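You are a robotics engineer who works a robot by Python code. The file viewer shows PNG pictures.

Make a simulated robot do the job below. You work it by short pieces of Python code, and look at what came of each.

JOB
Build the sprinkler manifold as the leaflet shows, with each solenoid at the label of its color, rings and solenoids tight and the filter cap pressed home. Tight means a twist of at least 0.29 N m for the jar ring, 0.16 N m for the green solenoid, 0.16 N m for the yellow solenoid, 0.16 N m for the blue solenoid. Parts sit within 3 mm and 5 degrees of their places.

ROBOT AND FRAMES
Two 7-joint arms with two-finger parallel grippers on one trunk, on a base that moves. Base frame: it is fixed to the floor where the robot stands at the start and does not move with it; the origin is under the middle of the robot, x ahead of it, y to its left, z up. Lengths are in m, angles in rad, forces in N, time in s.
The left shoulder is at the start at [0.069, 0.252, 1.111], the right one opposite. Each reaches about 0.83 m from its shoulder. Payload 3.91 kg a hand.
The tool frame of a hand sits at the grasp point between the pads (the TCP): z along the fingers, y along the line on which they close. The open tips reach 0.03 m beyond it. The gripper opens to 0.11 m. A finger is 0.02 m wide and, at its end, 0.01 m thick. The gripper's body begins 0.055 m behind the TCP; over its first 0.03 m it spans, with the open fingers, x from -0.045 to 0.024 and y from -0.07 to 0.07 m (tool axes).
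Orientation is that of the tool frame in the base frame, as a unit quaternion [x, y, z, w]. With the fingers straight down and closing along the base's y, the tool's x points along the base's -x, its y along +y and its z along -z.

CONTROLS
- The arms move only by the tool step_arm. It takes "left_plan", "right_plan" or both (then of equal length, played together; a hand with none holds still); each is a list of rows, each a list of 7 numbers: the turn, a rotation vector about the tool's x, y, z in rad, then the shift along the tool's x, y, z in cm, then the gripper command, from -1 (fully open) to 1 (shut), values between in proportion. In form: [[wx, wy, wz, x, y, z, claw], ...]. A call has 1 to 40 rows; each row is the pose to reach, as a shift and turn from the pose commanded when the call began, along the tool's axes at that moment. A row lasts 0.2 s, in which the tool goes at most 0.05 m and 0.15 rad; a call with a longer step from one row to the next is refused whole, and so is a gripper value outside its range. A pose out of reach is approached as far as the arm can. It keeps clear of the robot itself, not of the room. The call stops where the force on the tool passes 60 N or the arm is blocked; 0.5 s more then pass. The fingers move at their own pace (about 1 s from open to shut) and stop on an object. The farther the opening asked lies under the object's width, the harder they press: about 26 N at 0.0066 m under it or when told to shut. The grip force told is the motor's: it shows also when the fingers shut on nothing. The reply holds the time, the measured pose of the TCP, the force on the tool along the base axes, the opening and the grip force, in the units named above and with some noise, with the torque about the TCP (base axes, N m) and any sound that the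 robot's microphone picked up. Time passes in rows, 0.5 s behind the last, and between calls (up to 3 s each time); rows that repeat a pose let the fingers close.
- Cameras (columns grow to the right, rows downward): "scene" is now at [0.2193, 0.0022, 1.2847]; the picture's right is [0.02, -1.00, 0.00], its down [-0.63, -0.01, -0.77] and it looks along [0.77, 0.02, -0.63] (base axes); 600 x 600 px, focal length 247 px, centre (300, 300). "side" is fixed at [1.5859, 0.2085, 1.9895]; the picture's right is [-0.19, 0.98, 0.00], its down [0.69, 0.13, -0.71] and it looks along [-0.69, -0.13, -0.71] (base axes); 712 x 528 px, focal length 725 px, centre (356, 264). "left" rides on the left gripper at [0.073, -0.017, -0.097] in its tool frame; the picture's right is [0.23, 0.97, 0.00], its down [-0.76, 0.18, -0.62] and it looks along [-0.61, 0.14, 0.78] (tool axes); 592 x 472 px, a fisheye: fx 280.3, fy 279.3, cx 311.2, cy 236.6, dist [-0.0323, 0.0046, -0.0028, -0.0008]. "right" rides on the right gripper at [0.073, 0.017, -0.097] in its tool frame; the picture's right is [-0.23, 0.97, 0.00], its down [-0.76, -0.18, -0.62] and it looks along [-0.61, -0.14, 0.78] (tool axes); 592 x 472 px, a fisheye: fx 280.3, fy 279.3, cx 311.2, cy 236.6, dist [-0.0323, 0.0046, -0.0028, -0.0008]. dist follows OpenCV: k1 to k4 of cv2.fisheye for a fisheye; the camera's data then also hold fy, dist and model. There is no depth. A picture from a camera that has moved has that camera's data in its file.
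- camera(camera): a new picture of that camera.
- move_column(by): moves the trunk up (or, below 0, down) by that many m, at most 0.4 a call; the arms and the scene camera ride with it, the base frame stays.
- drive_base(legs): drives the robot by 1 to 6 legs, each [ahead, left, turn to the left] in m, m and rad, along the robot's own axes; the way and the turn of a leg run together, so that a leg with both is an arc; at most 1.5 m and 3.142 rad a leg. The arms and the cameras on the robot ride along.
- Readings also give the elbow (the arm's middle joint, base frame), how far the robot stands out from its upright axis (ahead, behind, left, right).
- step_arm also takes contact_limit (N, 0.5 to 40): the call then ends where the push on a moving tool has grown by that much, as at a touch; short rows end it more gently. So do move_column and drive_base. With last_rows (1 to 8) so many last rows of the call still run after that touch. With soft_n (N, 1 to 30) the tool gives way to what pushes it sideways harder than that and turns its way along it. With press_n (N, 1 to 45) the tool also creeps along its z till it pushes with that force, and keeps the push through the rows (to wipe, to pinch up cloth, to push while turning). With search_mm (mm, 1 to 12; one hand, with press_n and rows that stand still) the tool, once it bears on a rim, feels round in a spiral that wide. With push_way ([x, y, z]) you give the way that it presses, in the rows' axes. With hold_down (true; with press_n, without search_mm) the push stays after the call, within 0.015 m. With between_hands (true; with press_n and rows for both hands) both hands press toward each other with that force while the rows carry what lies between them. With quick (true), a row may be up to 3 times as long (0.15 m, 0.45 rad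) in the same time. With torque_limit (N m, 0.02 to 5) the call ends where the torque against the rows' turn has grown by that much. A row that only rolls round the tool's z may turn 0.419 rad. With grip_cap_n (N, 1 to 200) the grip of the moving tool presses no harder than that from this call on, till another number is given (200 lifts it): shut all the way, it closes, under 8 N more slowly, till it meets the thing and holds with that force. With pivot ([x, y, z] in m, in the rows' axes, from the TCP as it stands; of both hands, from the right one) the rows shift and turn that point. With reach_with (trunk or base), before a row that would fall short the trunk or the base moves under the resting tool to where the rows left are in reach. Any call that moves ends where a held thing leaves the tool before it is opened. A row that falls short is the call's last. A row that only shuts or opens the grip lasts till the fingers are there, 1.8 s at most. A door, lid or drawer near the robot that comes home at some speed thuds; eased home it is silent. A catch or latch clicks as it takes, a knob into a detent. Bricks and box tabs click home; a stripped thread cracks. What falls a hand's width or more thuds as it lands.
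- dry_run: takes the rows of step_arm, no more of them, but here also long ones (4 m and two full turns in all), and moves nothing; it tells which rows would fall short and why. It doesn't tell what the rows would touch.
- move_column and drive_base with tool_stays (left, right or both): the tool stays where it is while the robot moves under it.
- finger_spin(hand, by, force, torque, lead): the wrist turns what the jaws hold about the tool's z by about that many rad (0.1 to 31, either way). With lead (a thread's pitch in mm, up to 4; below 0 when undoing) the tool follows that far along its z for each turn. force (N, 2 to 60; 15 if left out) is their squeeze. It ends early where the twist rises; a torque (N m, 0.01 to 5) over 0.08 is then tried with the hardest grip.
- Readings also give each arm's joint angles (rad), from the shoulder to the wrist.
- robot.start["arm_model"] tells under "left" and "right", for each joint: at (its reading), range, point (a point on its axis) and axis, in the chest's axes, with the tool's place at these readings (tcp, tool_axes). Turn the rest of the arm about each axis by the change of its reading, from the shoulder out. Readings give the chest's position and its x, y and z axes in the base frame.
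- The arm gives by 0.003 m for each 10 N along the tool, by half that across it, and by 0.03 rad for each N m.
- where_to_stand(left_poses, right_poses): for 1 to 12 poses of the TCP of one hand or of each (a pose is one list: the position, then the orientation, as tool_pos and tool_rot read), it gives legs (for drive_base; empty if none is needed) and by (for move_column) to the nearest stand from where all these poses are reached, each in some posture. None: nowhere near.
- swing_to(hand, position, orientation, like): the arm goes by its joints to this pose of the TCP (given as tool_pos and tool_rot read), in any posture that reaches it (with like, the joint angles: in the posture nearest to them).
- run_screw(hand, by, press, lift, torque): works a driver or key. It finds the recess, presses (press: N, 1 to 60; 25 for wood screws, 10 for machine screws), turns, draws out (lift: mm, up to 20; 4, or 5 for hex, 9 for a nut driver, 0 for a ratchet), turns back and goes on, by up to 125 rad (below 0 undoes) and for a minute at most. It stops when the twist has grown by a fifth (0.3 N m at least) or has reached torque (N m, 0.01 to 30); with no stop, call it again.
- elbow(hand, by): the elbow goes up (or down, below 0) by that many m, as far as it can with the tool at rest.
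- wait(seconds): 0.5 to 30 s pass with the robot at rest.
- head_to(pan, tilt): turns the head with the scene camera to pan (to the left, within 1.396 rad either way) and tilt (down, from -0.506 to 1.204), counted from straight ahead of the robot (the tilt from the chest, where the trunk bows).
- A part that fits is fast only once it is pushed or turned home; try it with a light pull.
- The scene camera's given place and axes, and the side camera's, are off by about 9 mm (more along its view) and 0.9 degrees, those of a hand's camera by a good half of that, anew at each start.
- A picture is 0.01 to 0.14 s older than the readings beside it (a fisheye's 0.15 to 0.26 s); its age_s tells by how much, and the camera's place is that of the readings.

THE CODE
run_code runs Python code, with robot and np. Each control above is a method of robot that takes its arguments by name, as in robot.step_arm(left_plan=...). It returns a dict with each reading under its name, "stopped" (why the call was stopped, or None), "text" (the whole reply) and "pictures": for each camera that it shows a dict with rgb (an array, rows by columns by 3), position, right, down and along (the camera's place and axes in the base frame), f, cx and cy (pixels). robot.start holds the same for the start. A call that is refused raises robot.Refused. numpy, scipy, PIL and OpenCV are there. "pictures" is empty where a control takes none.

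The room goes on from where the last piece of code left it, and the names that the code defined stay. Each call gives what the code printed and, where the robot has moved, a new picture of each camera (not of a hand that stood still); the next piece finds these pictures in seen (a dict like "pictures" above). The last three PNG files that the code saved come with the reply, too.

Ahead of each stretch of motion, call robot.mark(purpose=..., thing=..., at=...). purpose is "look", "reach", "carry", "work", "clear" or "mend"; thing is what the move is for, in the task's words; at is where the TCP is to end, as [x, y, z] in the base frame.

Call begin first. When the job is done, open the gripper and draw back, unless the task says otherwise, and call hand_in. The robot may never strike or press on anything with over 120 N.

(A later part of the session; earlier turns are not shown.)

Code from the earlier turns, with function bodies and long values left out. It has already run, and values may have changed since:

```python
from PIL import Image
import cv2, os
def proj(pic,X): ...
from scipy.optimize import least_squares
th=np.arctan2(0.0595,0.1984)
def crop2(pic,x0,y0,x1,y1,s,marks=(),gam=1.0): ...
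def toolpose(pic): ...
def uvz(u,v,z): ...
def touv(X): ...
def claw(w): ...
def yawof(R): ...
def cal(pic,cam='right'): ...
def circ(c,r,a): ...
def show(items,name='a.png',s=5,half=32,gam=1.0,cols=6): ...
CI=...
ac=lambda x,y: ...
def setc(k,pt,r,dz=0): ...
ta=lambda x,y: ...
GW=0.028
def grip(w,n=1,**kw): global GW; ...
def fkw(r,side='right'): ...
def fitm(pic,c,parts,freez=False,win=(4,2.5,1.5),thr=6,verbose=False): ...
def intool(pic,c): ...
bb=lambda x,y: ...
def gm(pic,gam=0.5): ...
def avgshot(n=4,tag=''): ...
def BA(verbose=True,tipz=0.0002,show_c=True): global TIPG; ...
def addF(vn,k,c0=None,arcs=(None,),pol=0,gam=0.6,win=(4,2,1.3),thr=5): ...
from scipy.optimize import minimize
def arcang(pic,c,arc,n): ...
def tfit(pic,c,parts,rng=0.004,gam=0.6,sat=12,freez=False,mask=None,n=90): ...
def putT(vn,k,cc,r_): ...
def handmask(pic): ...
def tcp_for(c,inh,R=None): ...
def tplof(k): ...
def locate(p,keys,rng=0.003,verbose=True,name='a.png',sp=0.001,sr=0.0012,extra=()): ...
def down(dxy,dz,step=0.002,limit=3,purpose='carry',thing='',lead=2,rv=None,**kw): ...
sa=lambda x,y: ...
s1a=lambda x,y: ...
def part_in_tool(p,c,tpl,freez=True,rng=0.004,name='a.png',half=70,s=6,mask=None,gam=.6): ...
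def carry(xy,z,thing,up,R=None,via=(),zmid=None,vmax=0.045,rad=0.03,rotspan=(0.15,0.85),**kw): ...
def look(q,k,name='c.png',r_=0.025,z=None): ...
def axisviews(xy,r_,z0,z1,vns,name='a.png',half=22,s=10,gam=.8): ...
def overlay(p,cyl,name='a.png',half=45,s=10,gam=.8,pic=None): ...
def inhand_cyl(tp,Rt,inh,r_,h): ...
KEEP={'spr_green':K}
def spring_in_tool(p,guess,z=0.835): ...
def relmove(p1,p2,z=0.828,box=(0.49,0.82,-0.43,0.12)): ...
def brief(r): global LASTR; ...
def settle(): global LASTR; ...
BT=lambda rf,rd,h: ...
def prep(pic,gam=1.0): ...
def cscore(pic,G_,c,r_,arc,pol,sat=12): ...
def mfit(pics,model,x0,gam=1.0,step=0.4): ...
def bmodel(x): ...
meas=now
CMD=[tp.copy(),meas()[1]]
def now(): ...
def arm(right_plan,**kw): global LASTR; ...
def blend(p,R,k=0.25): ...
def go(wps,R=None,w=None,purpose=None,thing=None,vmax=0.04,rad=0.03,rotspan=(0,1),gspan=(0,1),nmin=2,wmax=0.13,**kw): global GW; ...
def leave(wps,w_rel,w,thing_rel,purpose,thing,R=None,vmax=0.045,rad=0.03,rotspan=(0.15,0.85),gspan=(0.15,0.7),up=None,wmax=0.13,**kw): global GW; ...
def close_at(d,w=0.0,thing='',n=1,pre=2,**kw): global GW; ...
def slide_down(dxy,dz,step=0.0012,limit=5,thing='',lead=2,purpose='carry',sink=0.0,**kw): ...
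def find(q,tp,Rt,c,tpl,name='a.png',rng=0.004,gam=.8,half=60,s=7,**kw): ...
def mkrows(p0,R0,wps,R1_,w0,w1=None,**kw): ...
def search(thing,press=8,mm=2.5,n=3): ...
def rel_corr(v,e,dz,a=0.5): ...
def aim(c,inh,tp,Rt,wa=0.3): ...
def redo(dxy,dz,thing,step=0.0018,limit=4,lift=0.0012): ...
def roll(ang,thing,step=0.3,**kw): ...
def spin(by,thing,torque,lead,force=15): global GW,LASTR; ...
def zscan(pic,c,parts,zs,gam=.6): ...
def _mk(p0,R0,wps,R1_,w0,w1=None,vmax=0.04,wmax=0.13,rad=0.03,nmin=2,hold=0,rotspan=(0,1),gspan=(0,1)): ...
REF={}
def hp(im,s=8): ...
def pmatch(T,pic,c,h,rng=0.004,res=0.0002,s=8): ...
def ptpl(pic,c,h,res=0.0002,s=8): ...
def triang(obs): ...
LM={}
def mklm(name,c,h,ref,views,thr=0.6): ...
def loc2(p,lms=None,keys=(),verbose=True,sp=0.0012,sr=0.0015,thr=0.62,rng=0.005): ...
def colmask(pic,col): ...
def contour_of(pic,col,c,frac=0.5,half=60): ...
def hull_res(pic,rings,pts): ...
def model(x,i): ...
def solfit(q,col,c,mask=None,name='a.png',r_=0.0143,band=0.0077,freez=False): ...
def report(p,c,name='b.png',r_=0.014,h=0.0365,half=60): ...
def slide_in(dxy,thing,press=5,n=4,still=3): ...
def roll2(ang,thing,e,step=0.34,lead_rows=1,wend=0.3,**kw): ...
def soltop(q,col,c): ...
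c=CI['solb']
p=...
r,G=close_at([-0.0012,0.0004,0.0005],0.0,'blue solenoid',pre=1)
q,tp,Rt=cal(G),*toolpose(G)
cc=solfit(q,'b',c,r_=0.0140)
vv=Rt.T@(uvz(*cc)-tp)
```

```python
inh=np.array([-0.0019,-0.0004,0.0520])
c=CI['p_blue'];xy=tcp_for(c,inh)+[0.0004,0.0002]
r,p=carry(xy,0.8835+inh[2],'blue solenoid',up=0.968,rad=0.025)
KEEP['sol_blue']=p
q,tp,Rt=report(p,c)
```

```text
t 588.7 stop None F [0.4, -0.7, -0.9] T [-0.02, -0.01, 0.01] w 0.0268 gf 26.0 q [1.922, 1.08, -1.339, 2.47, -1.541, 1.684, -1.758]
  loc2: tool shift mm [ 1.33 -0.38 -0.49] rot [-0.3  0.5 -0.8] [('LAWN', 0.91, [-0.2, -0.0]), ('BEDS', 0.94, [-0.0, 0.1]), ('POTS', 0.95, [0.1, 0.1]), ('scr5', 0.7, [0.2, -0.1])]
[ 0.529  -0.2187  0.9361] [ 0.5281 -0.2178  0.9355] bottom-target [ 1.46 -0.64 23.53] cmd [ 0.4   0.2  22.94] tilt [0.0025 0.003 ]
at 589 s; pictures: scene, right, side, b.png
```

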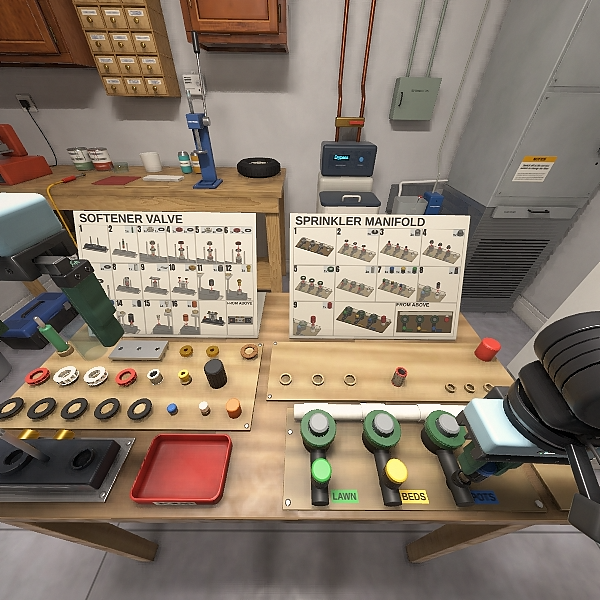

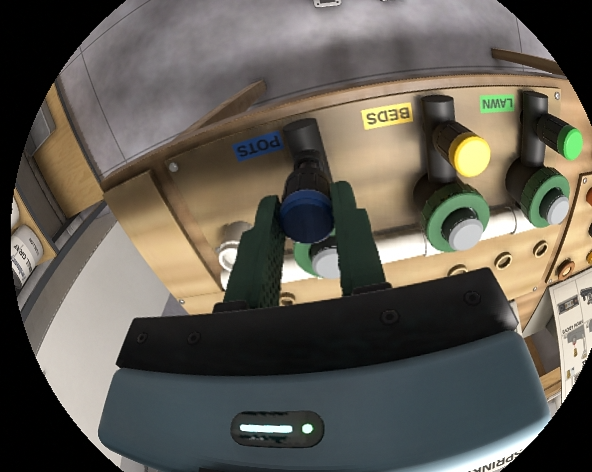

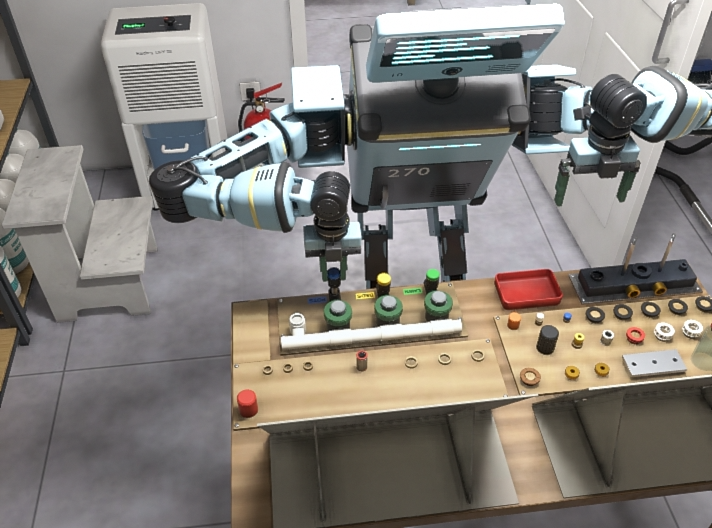

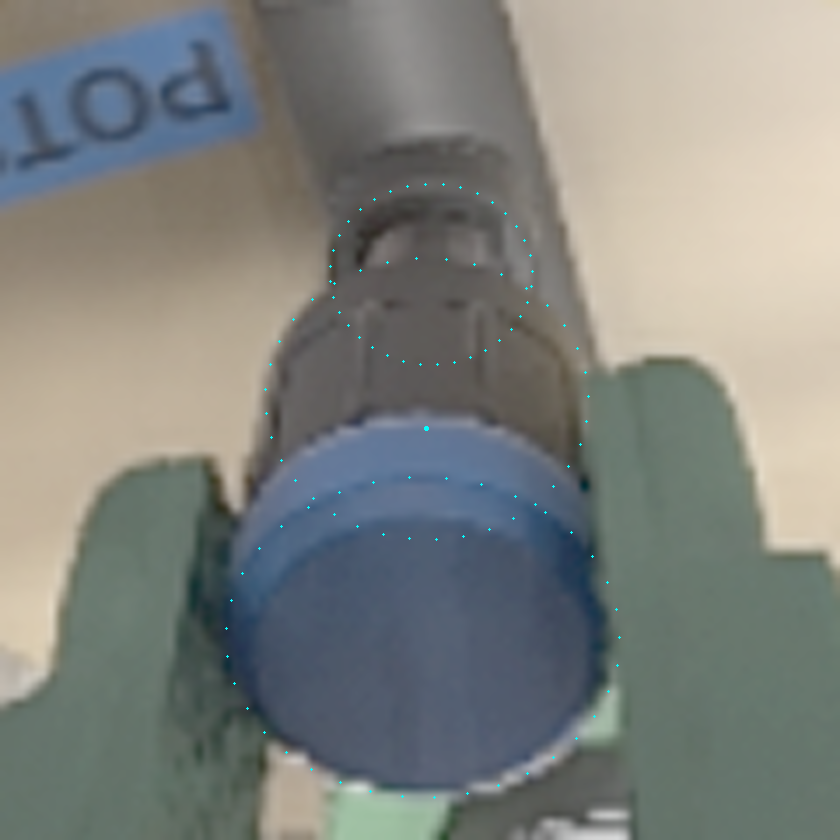

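```python
r,p=slide_down([-0.0004,0.0002],0.0300,step=0.002,limit=6,thing='blue solenoid',lead=1,sink=0.003)
q,tp,Rt=report(p,c)
```

```text
t 592.6 stop stopped in row 14 (right hand): the force on the tool changed by as mu F [0.2, 0.1, 0.7] T [0.03, -0.05, -0.01] w 0.0268 gf 25.6 q [1.934, 1.091, -1.415, 2.48, -1.599, 1.637, -1.756]
  loc2: tool shift mm [ 1.93 -0.34 -0.18] rot [-0.3  1.1 -1.6] [('LAWN', 0.92, [-0.2, -0.1]), ('BEDS', 0.95, [-0.1, 0.1]), ('POTS', 0.95, [0.2, 0.1]), ('scr5', 0.7, [0.3, -0.1])]
[ 0.5275 -0.2188  0.9117] [ 0.5277 -0.2176  0.912 ] bottom-target [ 0.05 -0.69 -0.86] cmd [-0.    0.4  -0.54] tilt [0.0038 0.0025]
at 593 s; pictures: scene, right, side, b.png
```

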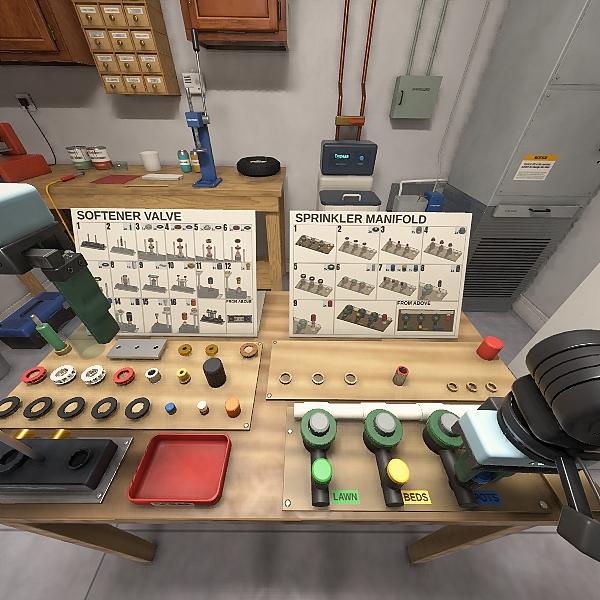

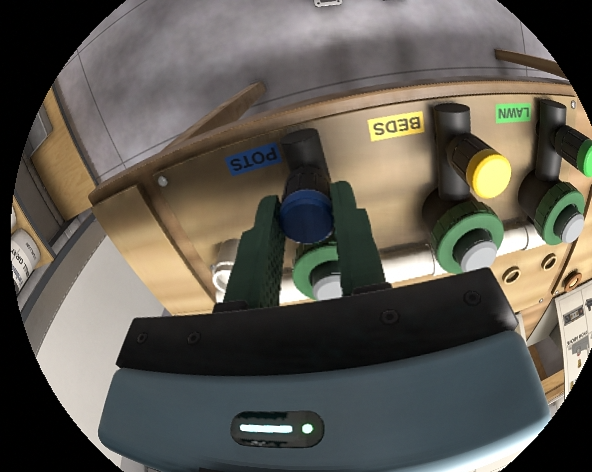

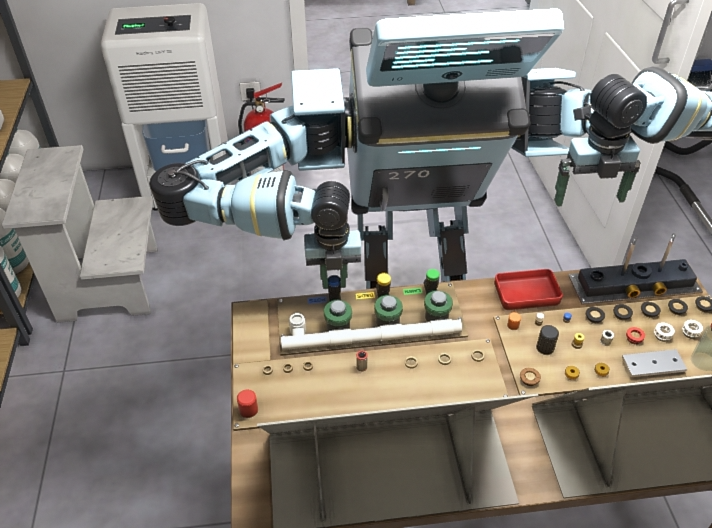

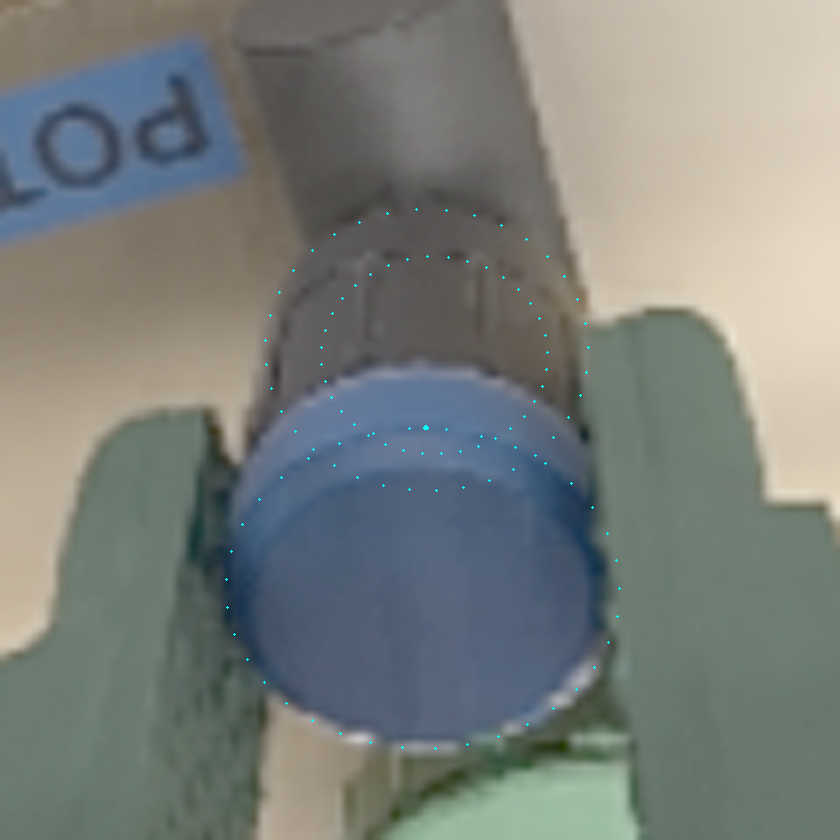

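```python
r,p=slide_in([0.0005,0.0008],'blue solenoid',press=6,n=3,still=4)
q,tp,Rt=report(p,c)
```

```text
t 594.1 stop None F [0.1, -2.5, 6.1] T [-0.08, -0.1, -0.01] w 0.0268 gf 26.2 q [1.934, 1.084, -1.415, 2.48, -1.602, 1.641, -1.749]
[0.42, -2.42, 5.65]
  loc2: tool shift mm [ 1.51 -0.32 -0.86] rot [-0.4  0.1 -0.6] [('LAWN', 0.92, [-0.1, -0.1]), ('BEDS', 0.95, [0.0, 0.0]), ('POTS', 0.96, [0.0, 0.1])]
[ 0.5278 -0.2181  0.9114] [ 0.5266 -0.218   0.9123] bottom-target [ 0.41 -0.2  -1.14] cmd [-0.84 -0.14 -0.27] tilt [ 0.0066 -0.0008]
at 594 s; pictures: scene, side, b.png
```

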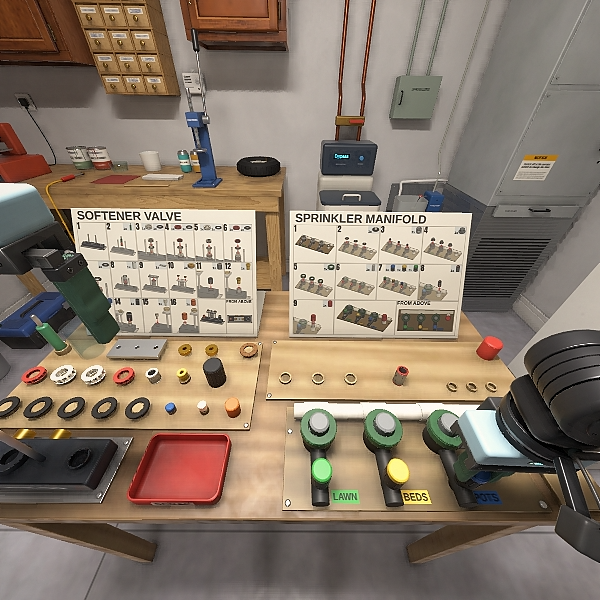

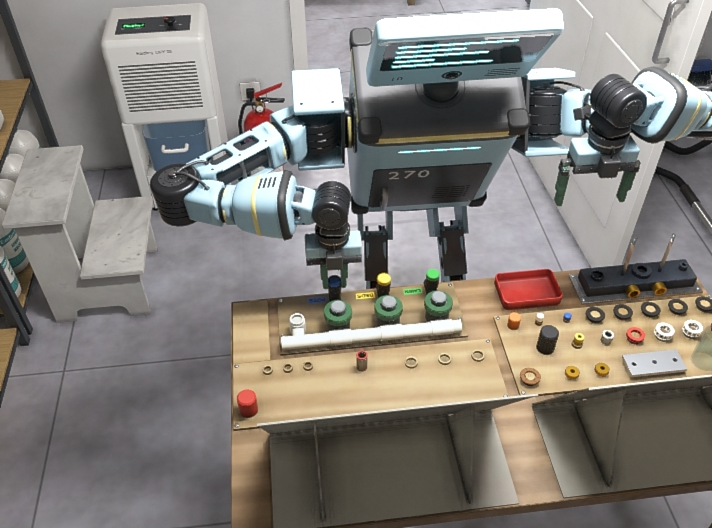

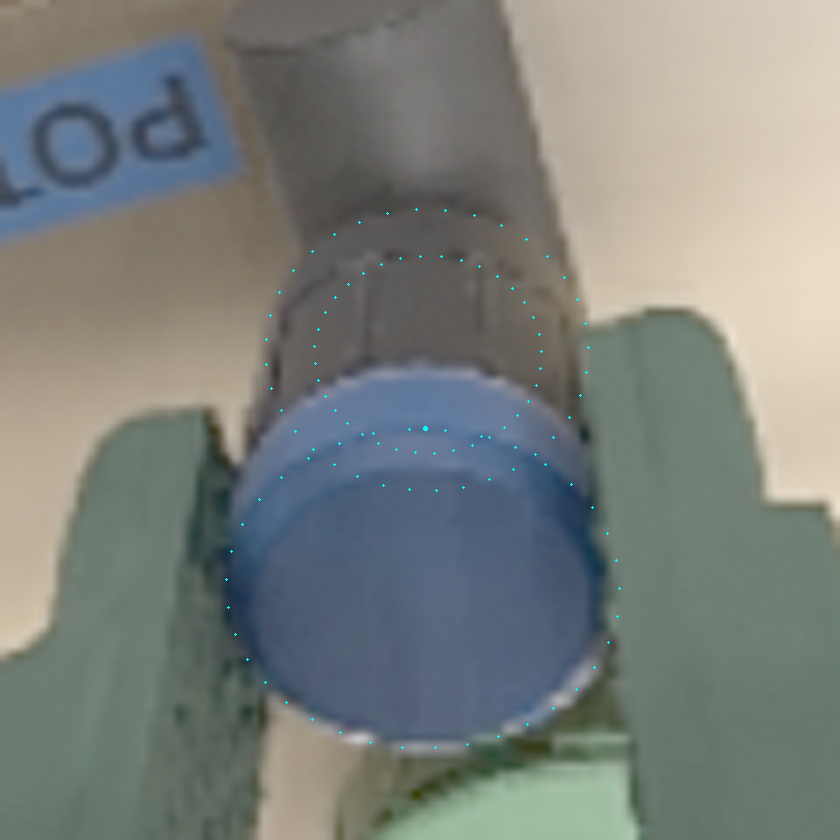

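```python
def ftavg(n=24):
    F=[];T=[]
    for i in range(n):
        r_=robot.camera(camera='right')
        if 'right_ft_force' not in r_: print(list(r_.keys()));return
        F.append(r_['right_ft_force']);T.append(r_['right_torque'])
    return np.mean(F,0),np.mean(T,0),np.std(F,0),np.std(T,0)
o=ftavg();print(o)
def cpoint(F,T,h):
    ry=(T[0]-h*F[1])/F[2];rx=(-h*F[0]-T[1])/F[2];return touv(np.array([rx,ry,0]))
if o: print(cpoint(o[0],o[1],0.052))
```

```text
['stopped', 'text', 'taken', 'pictures']
None
at 594 s; pictures: none, as the robot has not moved
```

```python
r,p=slide_in([0.0013,0.0],'blue solenoid',press=4,n=4,still=4)
q,tp,Rt=report(p,c);print(cpoint(np.array(r['right_ft_force']),np.array(r['right_torque']),0.052))
```

```text
t 595.9 stop None F [-2.4, -4.5, 2.0] T [-0.07, 0.02, 0.02] w 0.0268 gf 26.2 q [1.925, 1.08, -1.421, 2.47, -1.609, 1.637, -1.758]
[-1.39, -3.48, 1.92]
  loc2: tool shift mm [ 0.87 -0.1  -0.27] rot [-0.3  0.2 -1.3] [('LAWN', 0.93, [-0.1, -0.2]), ('BEDS', 0.95, [0.1, 0.0]), ('POTS', 0.96, [0.0, 0.1])]
[ 0.5292 -0.2181  0.9074] [ 0.5282 -0.2185  0.9082] bottom-target [ 1.43 -0.13 -5.19] cmd [ 0.41 -0.55 -4.39] tilt [-0.0005 -0.0007]
[0.0737 0.0635 0.    ]
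at 596 s; pictures: scene, right, side, b.png
```

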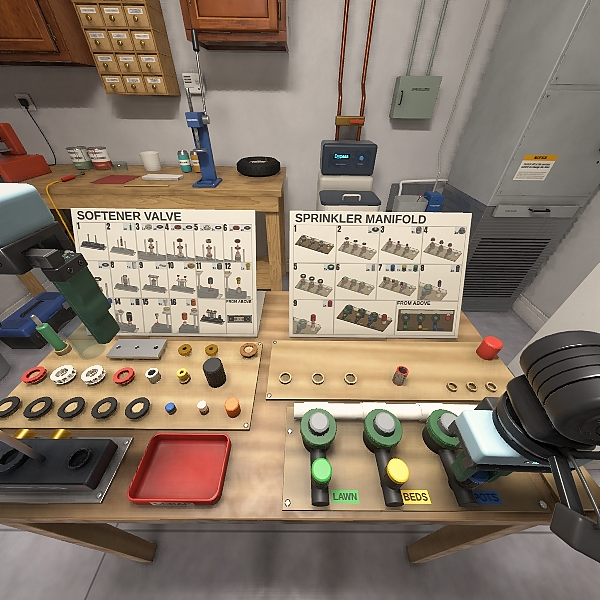

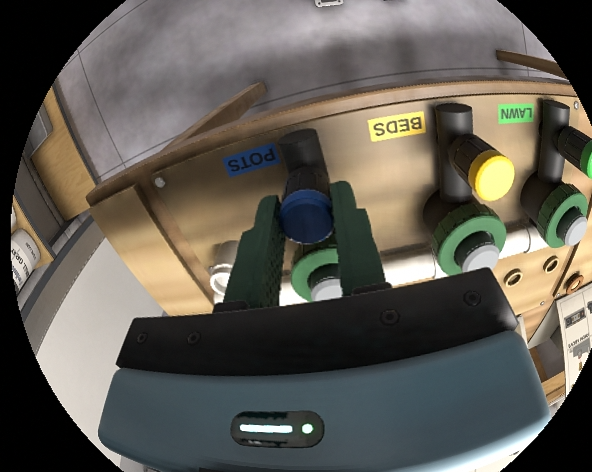

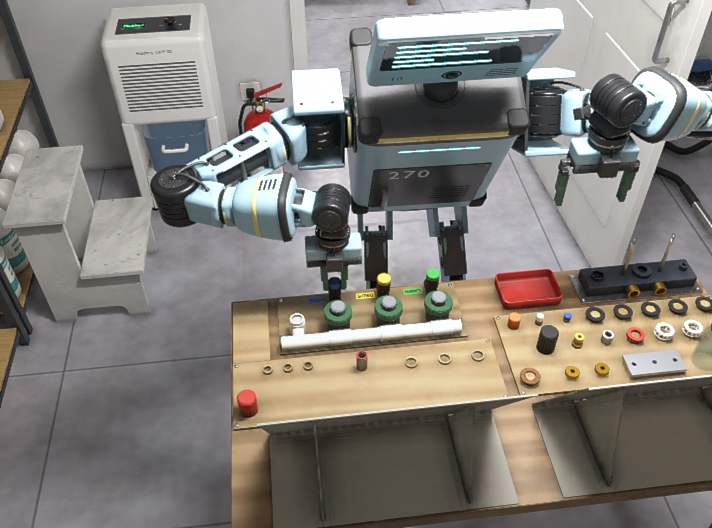

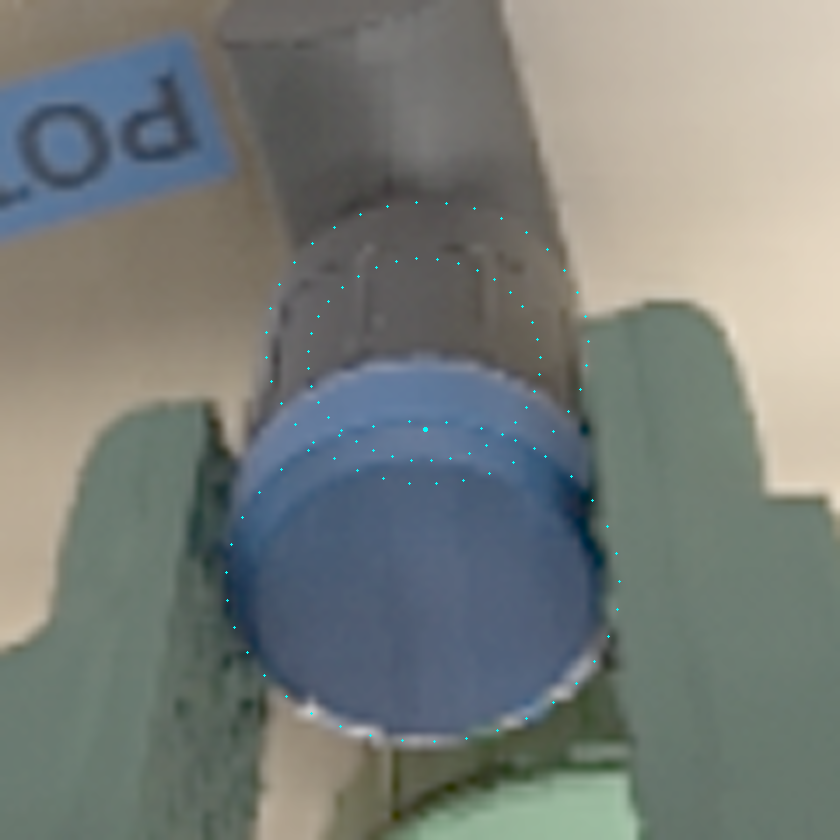

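```python
p0,R0=meas();d=R0.T@uvz(-0.0006,-0.0007,0);n=12;ang=4.2
rows=[[0,0,ang*i/n,float(d[0]*100),float(d[1]*100),0,claw(GW)] for i in range(1,n+1)]
t_=robot.dry_run(right_plan=rows)['text'];assert 'every row is in reach' in t_,t_
robot.mark(purpose='work',thing='blue solenoid',at=[float(x) for x in p0])
r=arm(rows,press_n=4,torque_limit=0.12);brief(r);p1,R1_=meas();print('   moved',np.round(touv(p1-p0)*1e3,2),'at',touv(p1),'tilt',np.round(R1_[:2,2],4),r['stopped'],r['right_elbow'])
```

```text
t 599.1 stop None F [-0.2, 0.6, 2.4] T [-0.02, 0.04, 0.05] w 0.0268 gf 25.9 q [1.73, 1.059, -1.211, 2.475, -1.641, 1.733, 2.44]
   moved [-0.47  0.84 -1.27] at [ 0.5277 -0.2176  0.9069] tilt [0.0013 0.0011] None [0.5669, -0.363, 1.05]
at 599 s; pictures: scene, right, side
```

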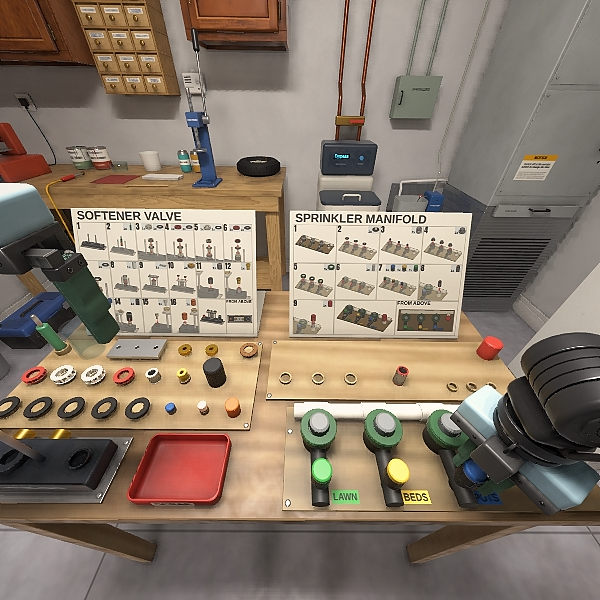

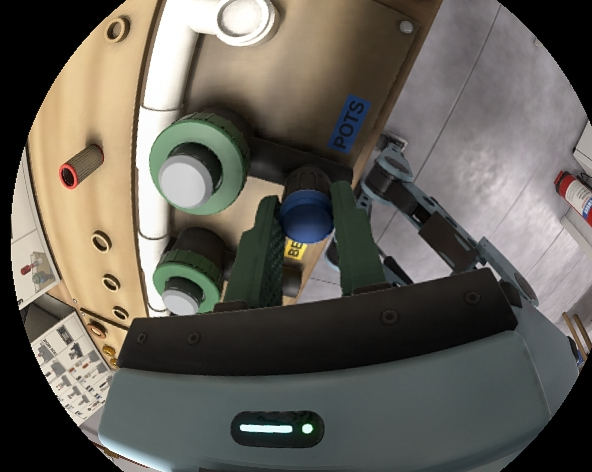

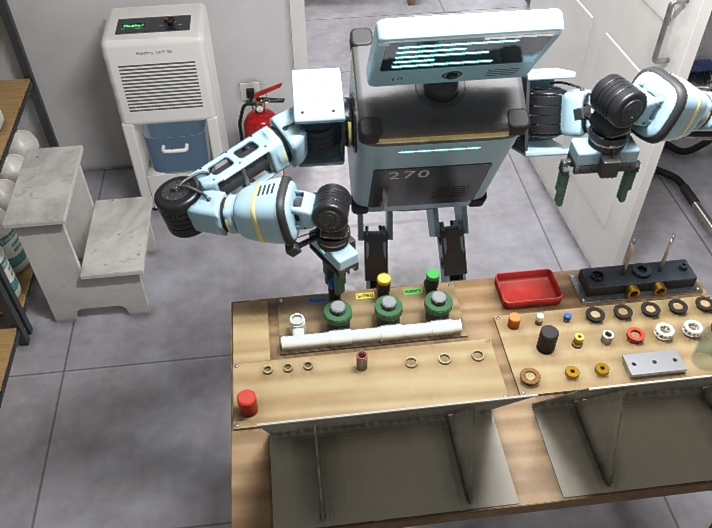

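```python
KEEP['sol_blue_roll']=avgshot()
r=spin(20,'blue solenoid',0.21,2.0)
p=avgshot();KEEP['sol_blue_done']=p
q,tp,Rt=loc2(p)
soltop(q,'b',c)
```

```text
t 658.4 stop the twist at the wrist rose to the torque asked for F [0.1, 0.1, -0.5] T [-0.02, -0.01, 0.02] w 0.0423 gf 0.0 q [1.367, 0.941, -0.817, 2.471, -1.723, 1.965, 0.25]
    ['fingers rolled: 14.573', 'strokes: 7', 'stopped: the twist at the wrist rose to the torque asked for']
the twist at the wrist rose to the torque asked for
   moved [ 0.65 -0.21 -3.22] at [ 0.5284 -0.2178  0.9037] yaw -2.05 tilt [0.0004 0.0001] elbow [0.5595, -0.3443, 0.9783]
  loc2: tool shift mm [ 1.11  0.16 -1.57] rot [-0.1  0.1  0.8] [('LAWN', 0.94, [0.2, -0.1]), ('BEDS', 0.96, [-0.1, 0.0])]
[ 0.5286 -0.2194  0.8882] [-0.001  -0.0011  0.0277]
top z [0.8902]
at 658 s; pictures: scene, right, side, a.png
```

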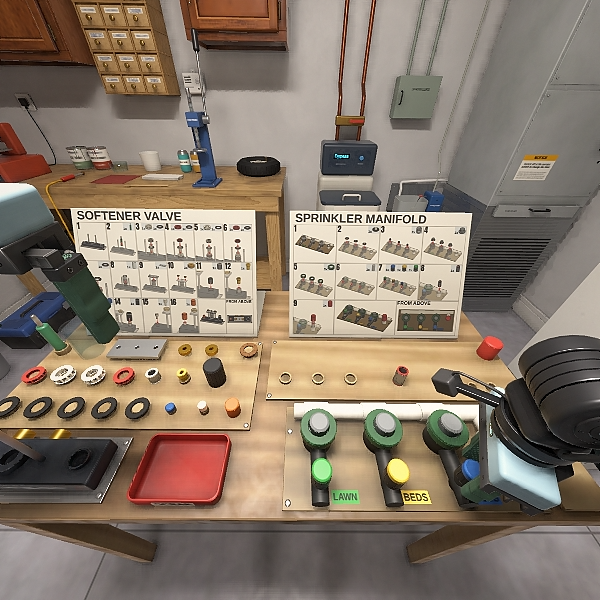

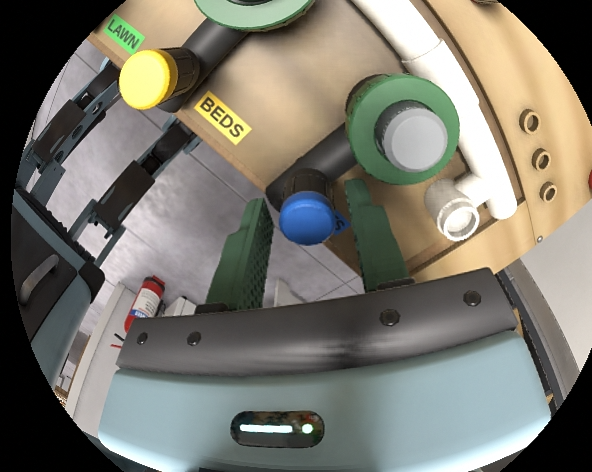

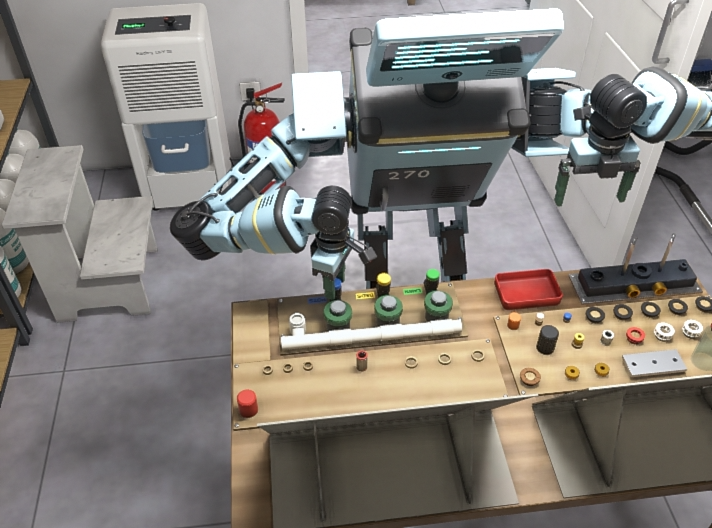

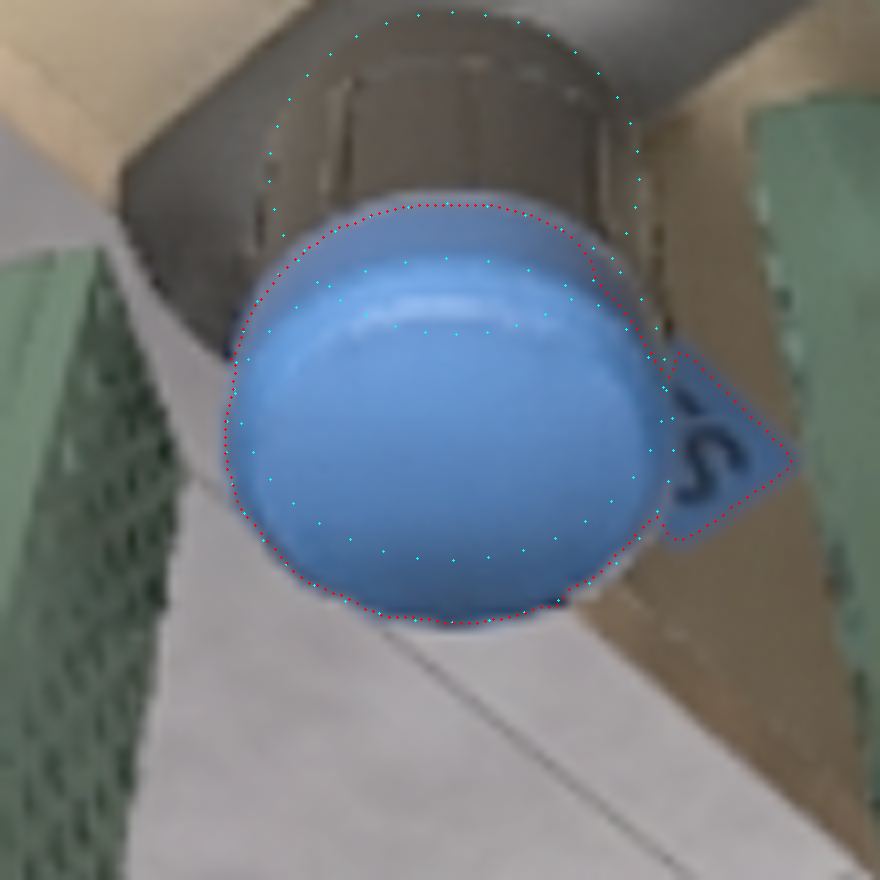

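```python
LOCP=(tp.copy(),Rt.copy())
FV={}
for k in ['sol_blue_roll','sol_blue_done','pl_blue','soly','pl2','pl1','s2']:
    try: FV[k]=loc2(KEEP[k],verbose=True)[0]
    except Exception as e: print(k,'noloc');FV[k]=cal(KEEP[k])
FV['H']=REF['H'];FV['I']=REF['I'];FV['bon_blue']=REF['bon_blue']
f0=np.array([0.597,-0.3015,0.860])
show([(q_,[(f0,0.0001),(f0,0.012),(f0,0.0148)],None) for q_ in FV.values()],name='a.png',half=48,s=4,gam=2.0,cols=5);print(list(FV))
```

```text
sol_blue_roll noloc
  loc2: tool shift mm [ 1.11  0.16 -1.57] rot [-0.1  0.1  0.8] [('LAWN', 0.94, [0.2, -0.1]), ('BEDS', 0.96, [-0.1, 0.0])]
  loc2: tool shift mm [ 1.92  0.02 -0.47] rot [-0.2  0.4  0.5] [('LAWN', 0.92, [-0.2, -0.1]), ('BEDS', 0.95, [-0.1, 0.0]), ('POTS', 0.96, [0.1, -0.0]), ('scr5', 0.72, [0.3, 0.1])]
soly noloc
pl2 noloc
pl1 noloc
s2 noloc
['sol_blue_roll', 'sol_blue_done', 'pl_blue', 'soly', 'pl2', 'pl1', 's2', 'H', 'I', 'bon_blue']
at 658 s; pictures: a.png
```

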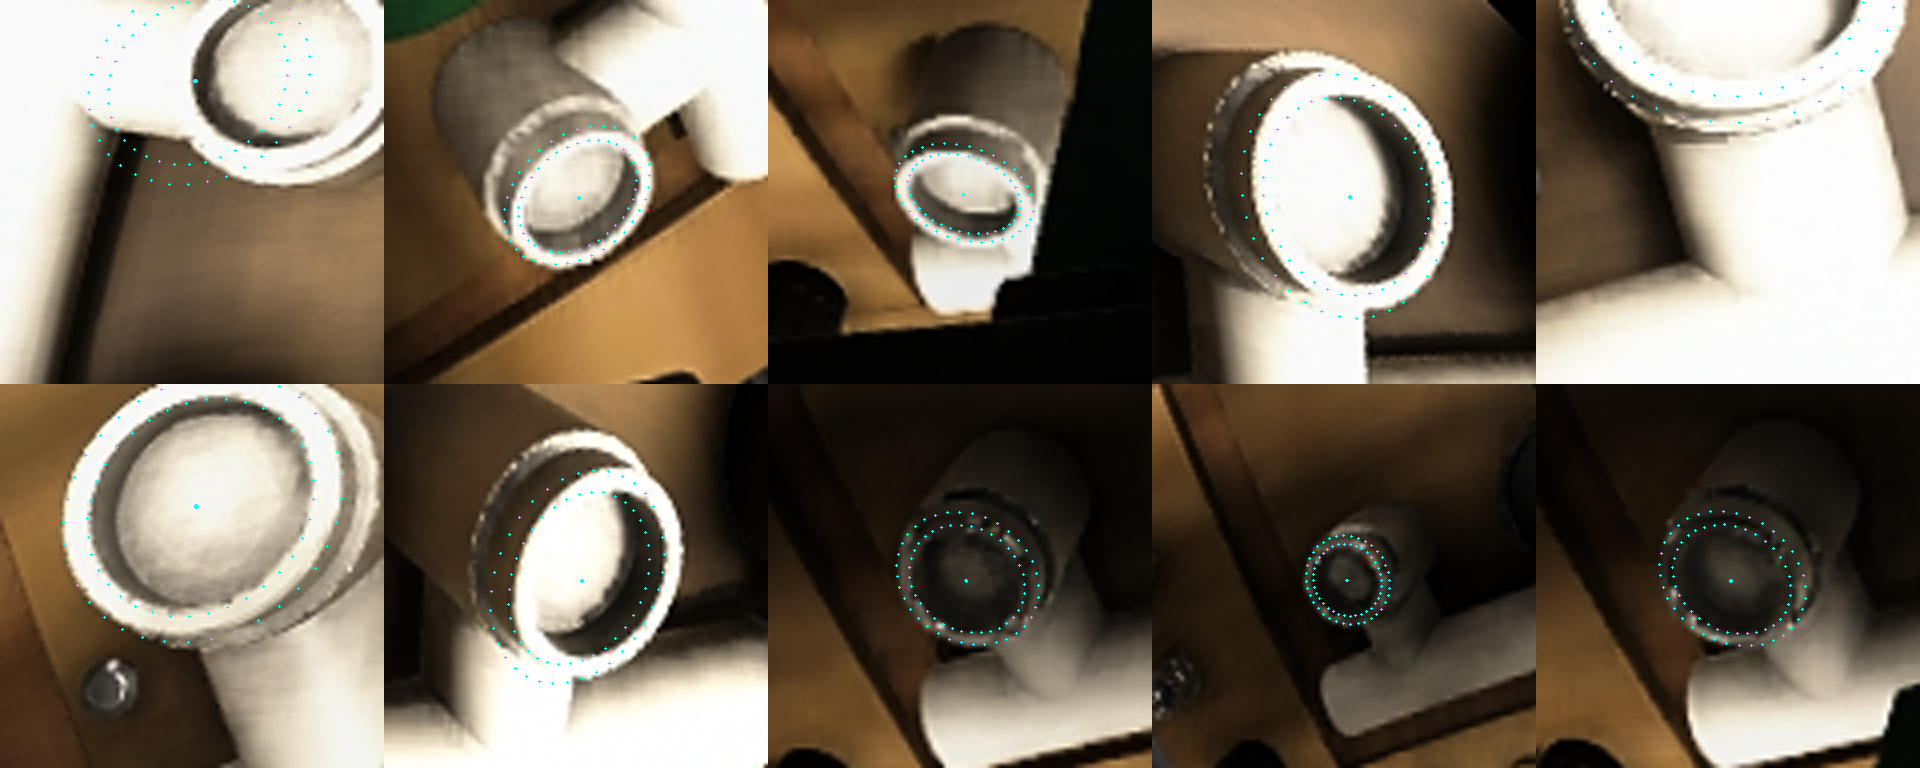

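```python
pic=cal(KEEP['sol_blue_roll']);tp_,Rt_=toolpose(KEEP['sol_blue_roll']);print(touv(tp_),yawof(Rt_)-th,Rt_[:,2],KEEP['sol_blue_roll'].get('age_s'))
im=crop2(pic,0,0,592,472,2,gam=.7)
for cc_,r_ in [(CI['r_blue'][:3],0.029),(CI['r_yel'][:3],0.029),(f0,0.0148),(CI['screen'][:3],0.0105),(LM['POTS']['c'],0.002),(LM['scr2']['c'],0.003)]:
    for q_ in proj(pic,circ(cc_,r_,np.linspace(0,6.283,36,endpoint=False))): cv2.circle(im,(int((q_[0]+.5)*2),int((q_[1]+.5)*2)),1,(0,255,255),-1)
Image.fromarray(im).save('a.png')
```

```text
[ 0.5264 -0.2165  0.9069] 2.080367679299754 [ 0.0024  0.0005 -1.    ] 0.223
at 658 s; pictures: a.png
```

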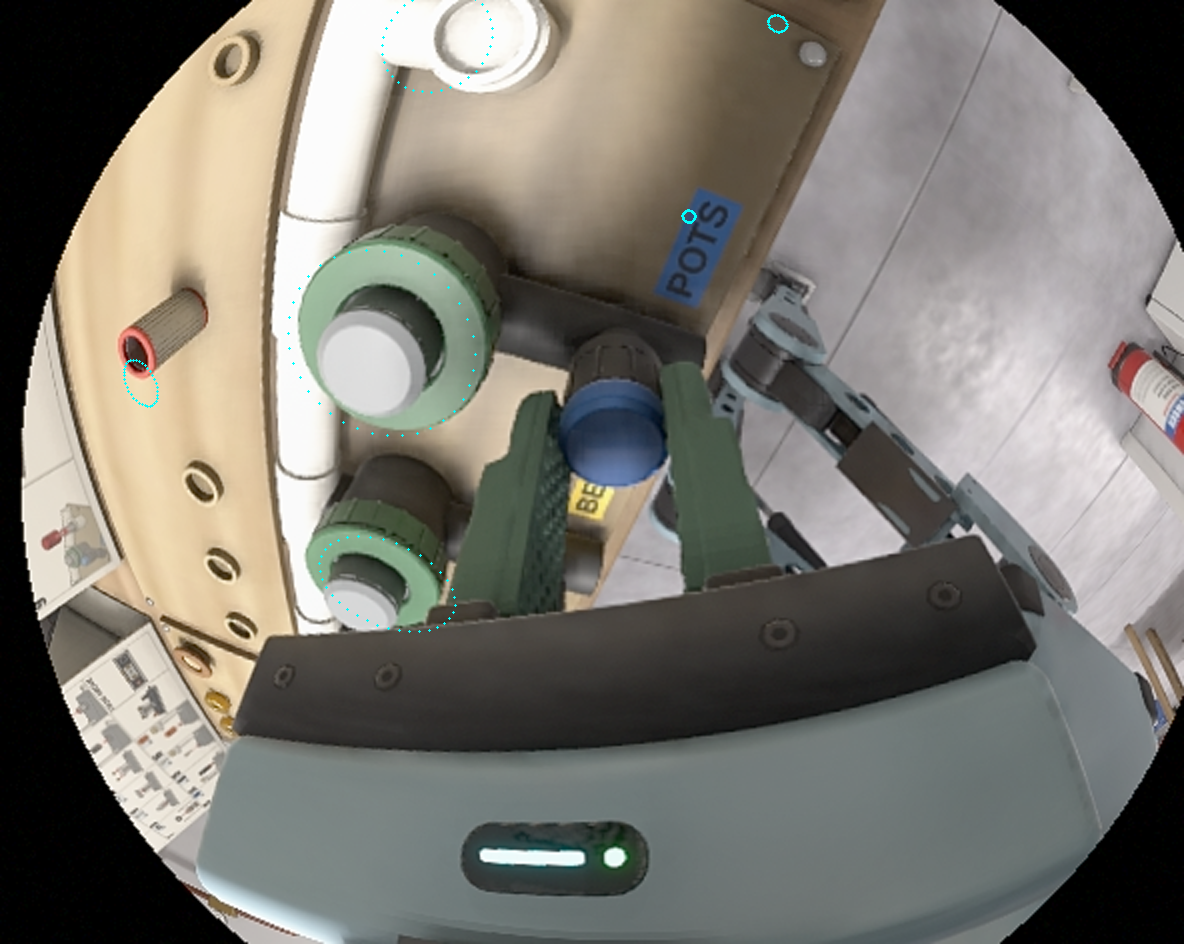

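```python
FV.pop('sol_blue_roll');FV.pop('pl2')
names=['sol_blue_done','pl_blue','soly','pl1','s2'];Gs={k:prep(FV[k],2.0) for k in names}
def hmodel(x,o):
    c=np.array([x[0],x[1],x[2]])+o
    return [(c,x[3],('far',110),-1),(c,x[4],('far',70),1),(c-[0,0,x[5]],x[4],('far',60),-1),(c-[0,0,x[6]],x[7],('near',70),-1),(c,x[3],('near',50),-1)]
x=np.array([0.5972,-0.3012,0.8612,0.0143,0.0116,0.007,0.007,0.017]);offs={k:np.zeros(3) for k in names}
def sc(x,k,o): return sum(cscore(FV[k],Gs[k],*m,sat=25) for m in hmodel(x,o))
for it in range(3):
    for k in names:
        sg=0.0004 if k in('sol_blue_done','pl_blue') else 0.0012
        if it==0:
            gs=np.arange(-0.003,0.0031,0.0005) if sg>0.001 else np.arange(-0.001,0.0011,0.0005)
            offs[k]=max(((sc(x,k,np.array([a,b,0])),a,b) for a in gs for b in gs))[1:]+(0.,);offs[k]=np.array(offs[k])
        o=minimize(lambda d:-sc(x,k,d/1e3)+0.03*((d/1e3/sg)**2).sum(),offs[k]*1e3,method='Nelder-Mead',options=dict(xatol=0.02,fatol=1e-4,initial_simplex=np.vstack([offs[k]*1e3,offs[k]*1e3+0.3*np.eye(3)])));offs[k]=o.x/1e3
    o=minimize(lambda y:-sum(sc(y/1e3,k,offs[k]) for k in names),x*1e3,method='Nelder-Mead',options=dict(xatol=0.02,fatol=1e-4,initial_simplex=np.vstack([x*1e3,x*1e3+0.4*np.eye(8)])));x=o.x/1e3
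    print(np.round(x,4),{k:np.round(v*1e3,1).tolist() for k,v in offs.items()})
HX=x.copy()
show([(FV[k],[(m[0],m[1]) for m in hmodel(x,offs[k])[:4]],None) for k in names]+[(FV[k],[(m[0],m[1]) for m in hmodel(x,0)[:2]],None) for k in ['H']],name='a.png',half=48,s=6,gam=1.2,cols=3)
```

```text
[ 0.5972 -0.3012  0.8613  0.0145  0.0114  0.007   0.0083  0.0164] {'sol_blue_done': [0.1, -0.2, 0.3], 'pl_blue': [0.2, 0.1, 0.2], 'soly': [-1.1, 0.2, 0.1], 'pl1': [-0.6, 0.2, 0.0], 's2': [-1.7, 1.3, 1.0]}
[ 0.5972 -0.3012  0.8614  0.0145  0.0114  0.007   0.0085  0.0163] {'sol_blue_done': [0.1, -0.3, 0.3], 'pl_blue': [0.3, 0.1, 0.2], 'soly': [-1.1, 0.2, 0.0], 'pl1': [-0.5, 0.3, 0.3], 's2': [-1.4, 1.7, 0.6]}
[ 0.5972 -0.3012  0.8614  0.0145  0.0114  0.007   0.0086  0.0163] {'sol_blue_done': [0.1, -0.3, 0.3], 'pl_blue': [0.2, 0.1, 0.2], 'soly': [-1.1, 0.2, -0.0], 'pl1': [-0.5, 0.4, 0.3], 's2': [-1.3, 1.7, 0.5]}
at 658 s; pictures: a.png
```

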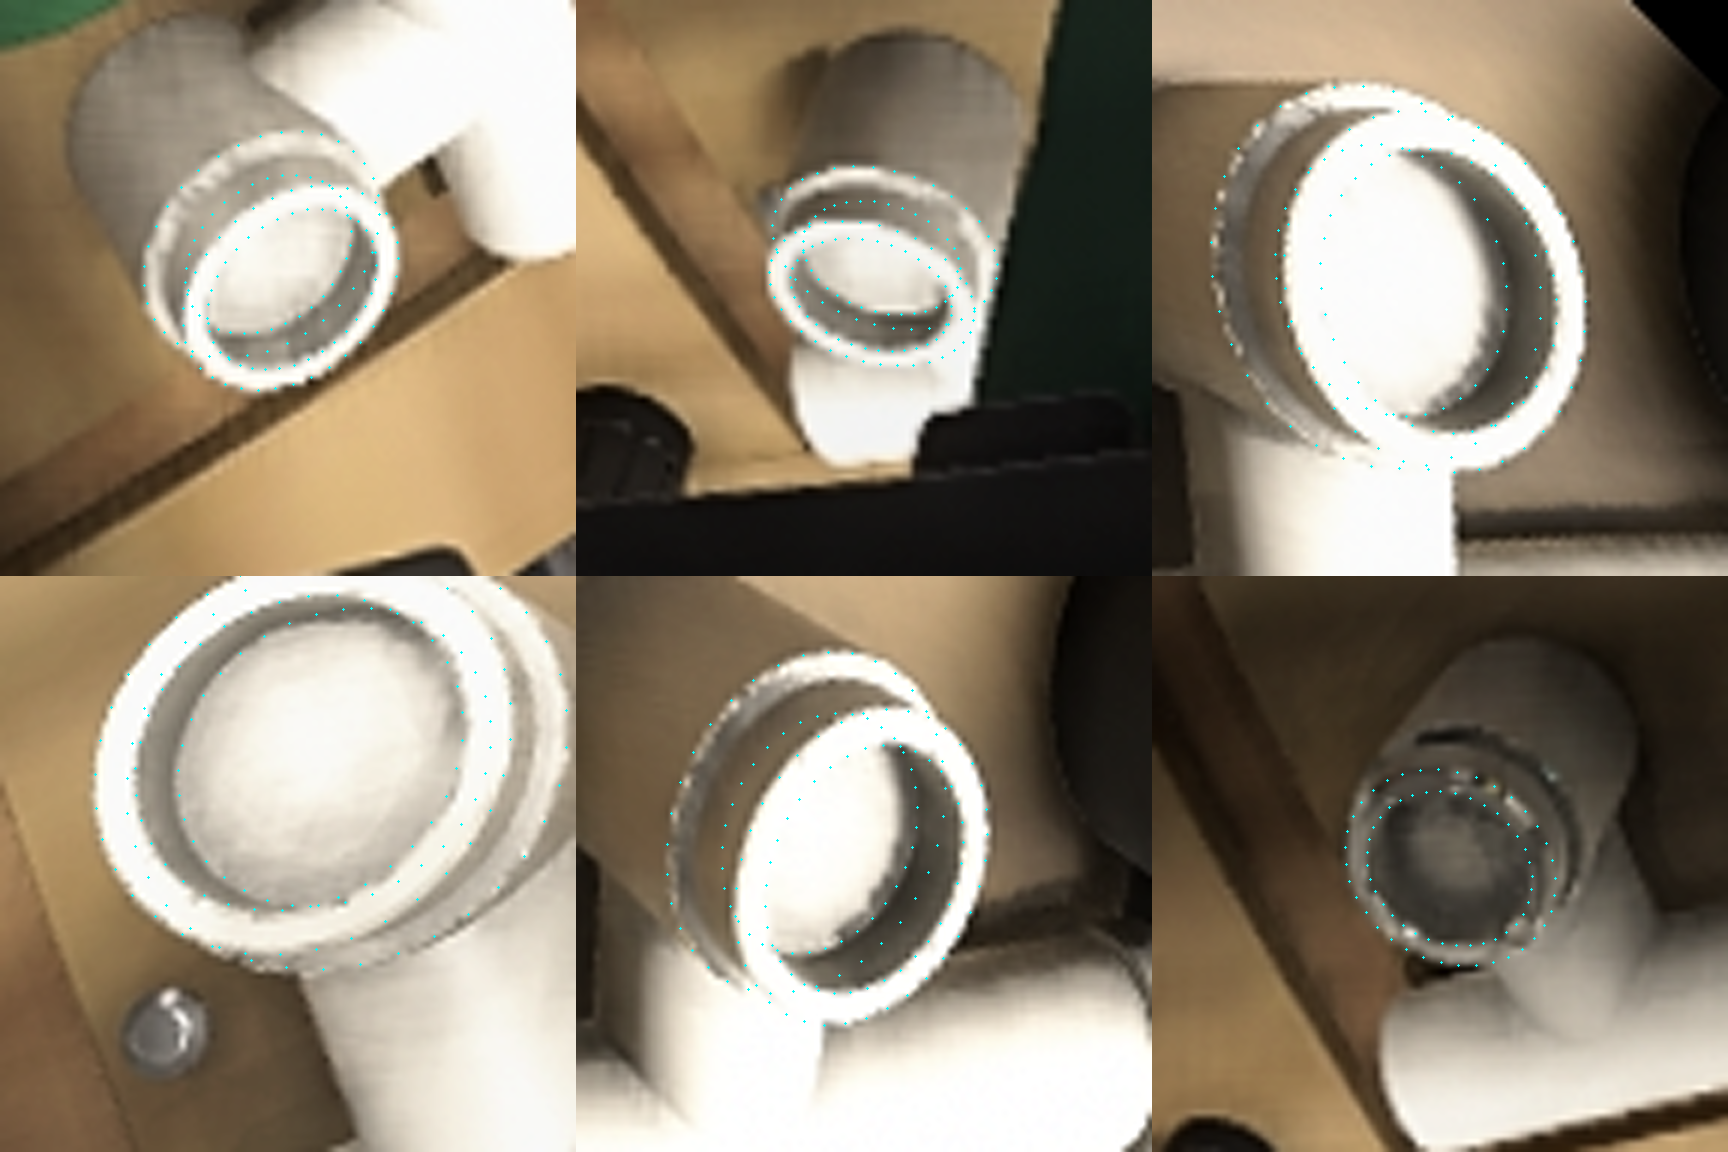

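```python
CI['filt']=np.array([0.5972,-0.3012,0.8616,0.0145])
cap0=np.array([0.783,-0.40,0.868])
cand=[]
for k,pp in KEEP.items():
    pic=cal(pp);px=proj(pic,uvz(*cap0))[0];d=np.linalg.norm(pic['position']-uvz(*cap0))
    if 15<px[0]<577 and 15<px[1]<330 and d<0.42: cand.append((k,np.round(px),round(d,3)))
print(cand)
cands=[]
for k,pp in KEEP.items():
    pic=cal(pp);px=proj(pic,uvz(*CI['screen'][:3]))[0];d=np.linalg.norm(pic['position']-uvz(*CI['screen'][:3]))
    if 25<px[0]<567 and 15<px[1]<270 and d<0.22: cands.append((k,np.round(px),round(d,3)))
print(cands)
show([(cal(KEEP[k]),[(cap0-[0,0,0.02],0.0001),(cap0,0.017),(cap0*[1,1,0]+[0,0,0.8245],0.017)],None) for k,_,_ in cand],name='a.png',half=50,s=3,gam=.7,cols=6)
sc0=CI['screen'][:3]
show([(cal(KEEP[k]),[(sc0-[0,0,0.02],0.0001),(sc0,0.0105),(sc0*[1,1,0]+[0,0,0.8245],0.0105)],None) for k,_,_ in cands],name='b.png',half=45,s=4,gam=.7,cols=5)
```

```text
[('s3', array([315., 306.]), np.float64(0.163)), ('b2', array([ 21., 290.]), np.float64(0.369)), ('r2', array([ 88., 287.]), np.float64(0.215)), ('r3', array([190., 307.]), np.float64(0.169)), ('solb', array([ 53., 318.]), np.float64(0.393))]
[('b3', array([215., 257.]), np.float64(0.147)), ('b2', array([ 67., 156.]), np.float64(0.161)), ('b1', array([ 32., 203.]), np.float64(0.212)), ('r2', array([441.,  46.]), np.float64(0.105)), ('pl1', array([503., 209.]), np.float64(0.162)), ('pl2', array([552., 200.]), np.float64(0.187)), ('solb', array([119., 234.]), np.float64(0.181))]
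Traceback (most recent call last):
  File "code138", line 15, in <module>
    show([(cal(KEEP[k]),[(sc0-[0,0,0.02],0.0001),(sc0,0.0105),(sc0*[1,1,0]+[0,0,0.8245],0.0105)],None) for k,_,_ in cands],name='b.png',half=45,s=4,gam=.7,cols=5)
                          ~~~^~~~~~~~~~~
TypeError: unsupported operand type(s) for -: 'list' and 'list'
at 658 s; pictures: a.png
```

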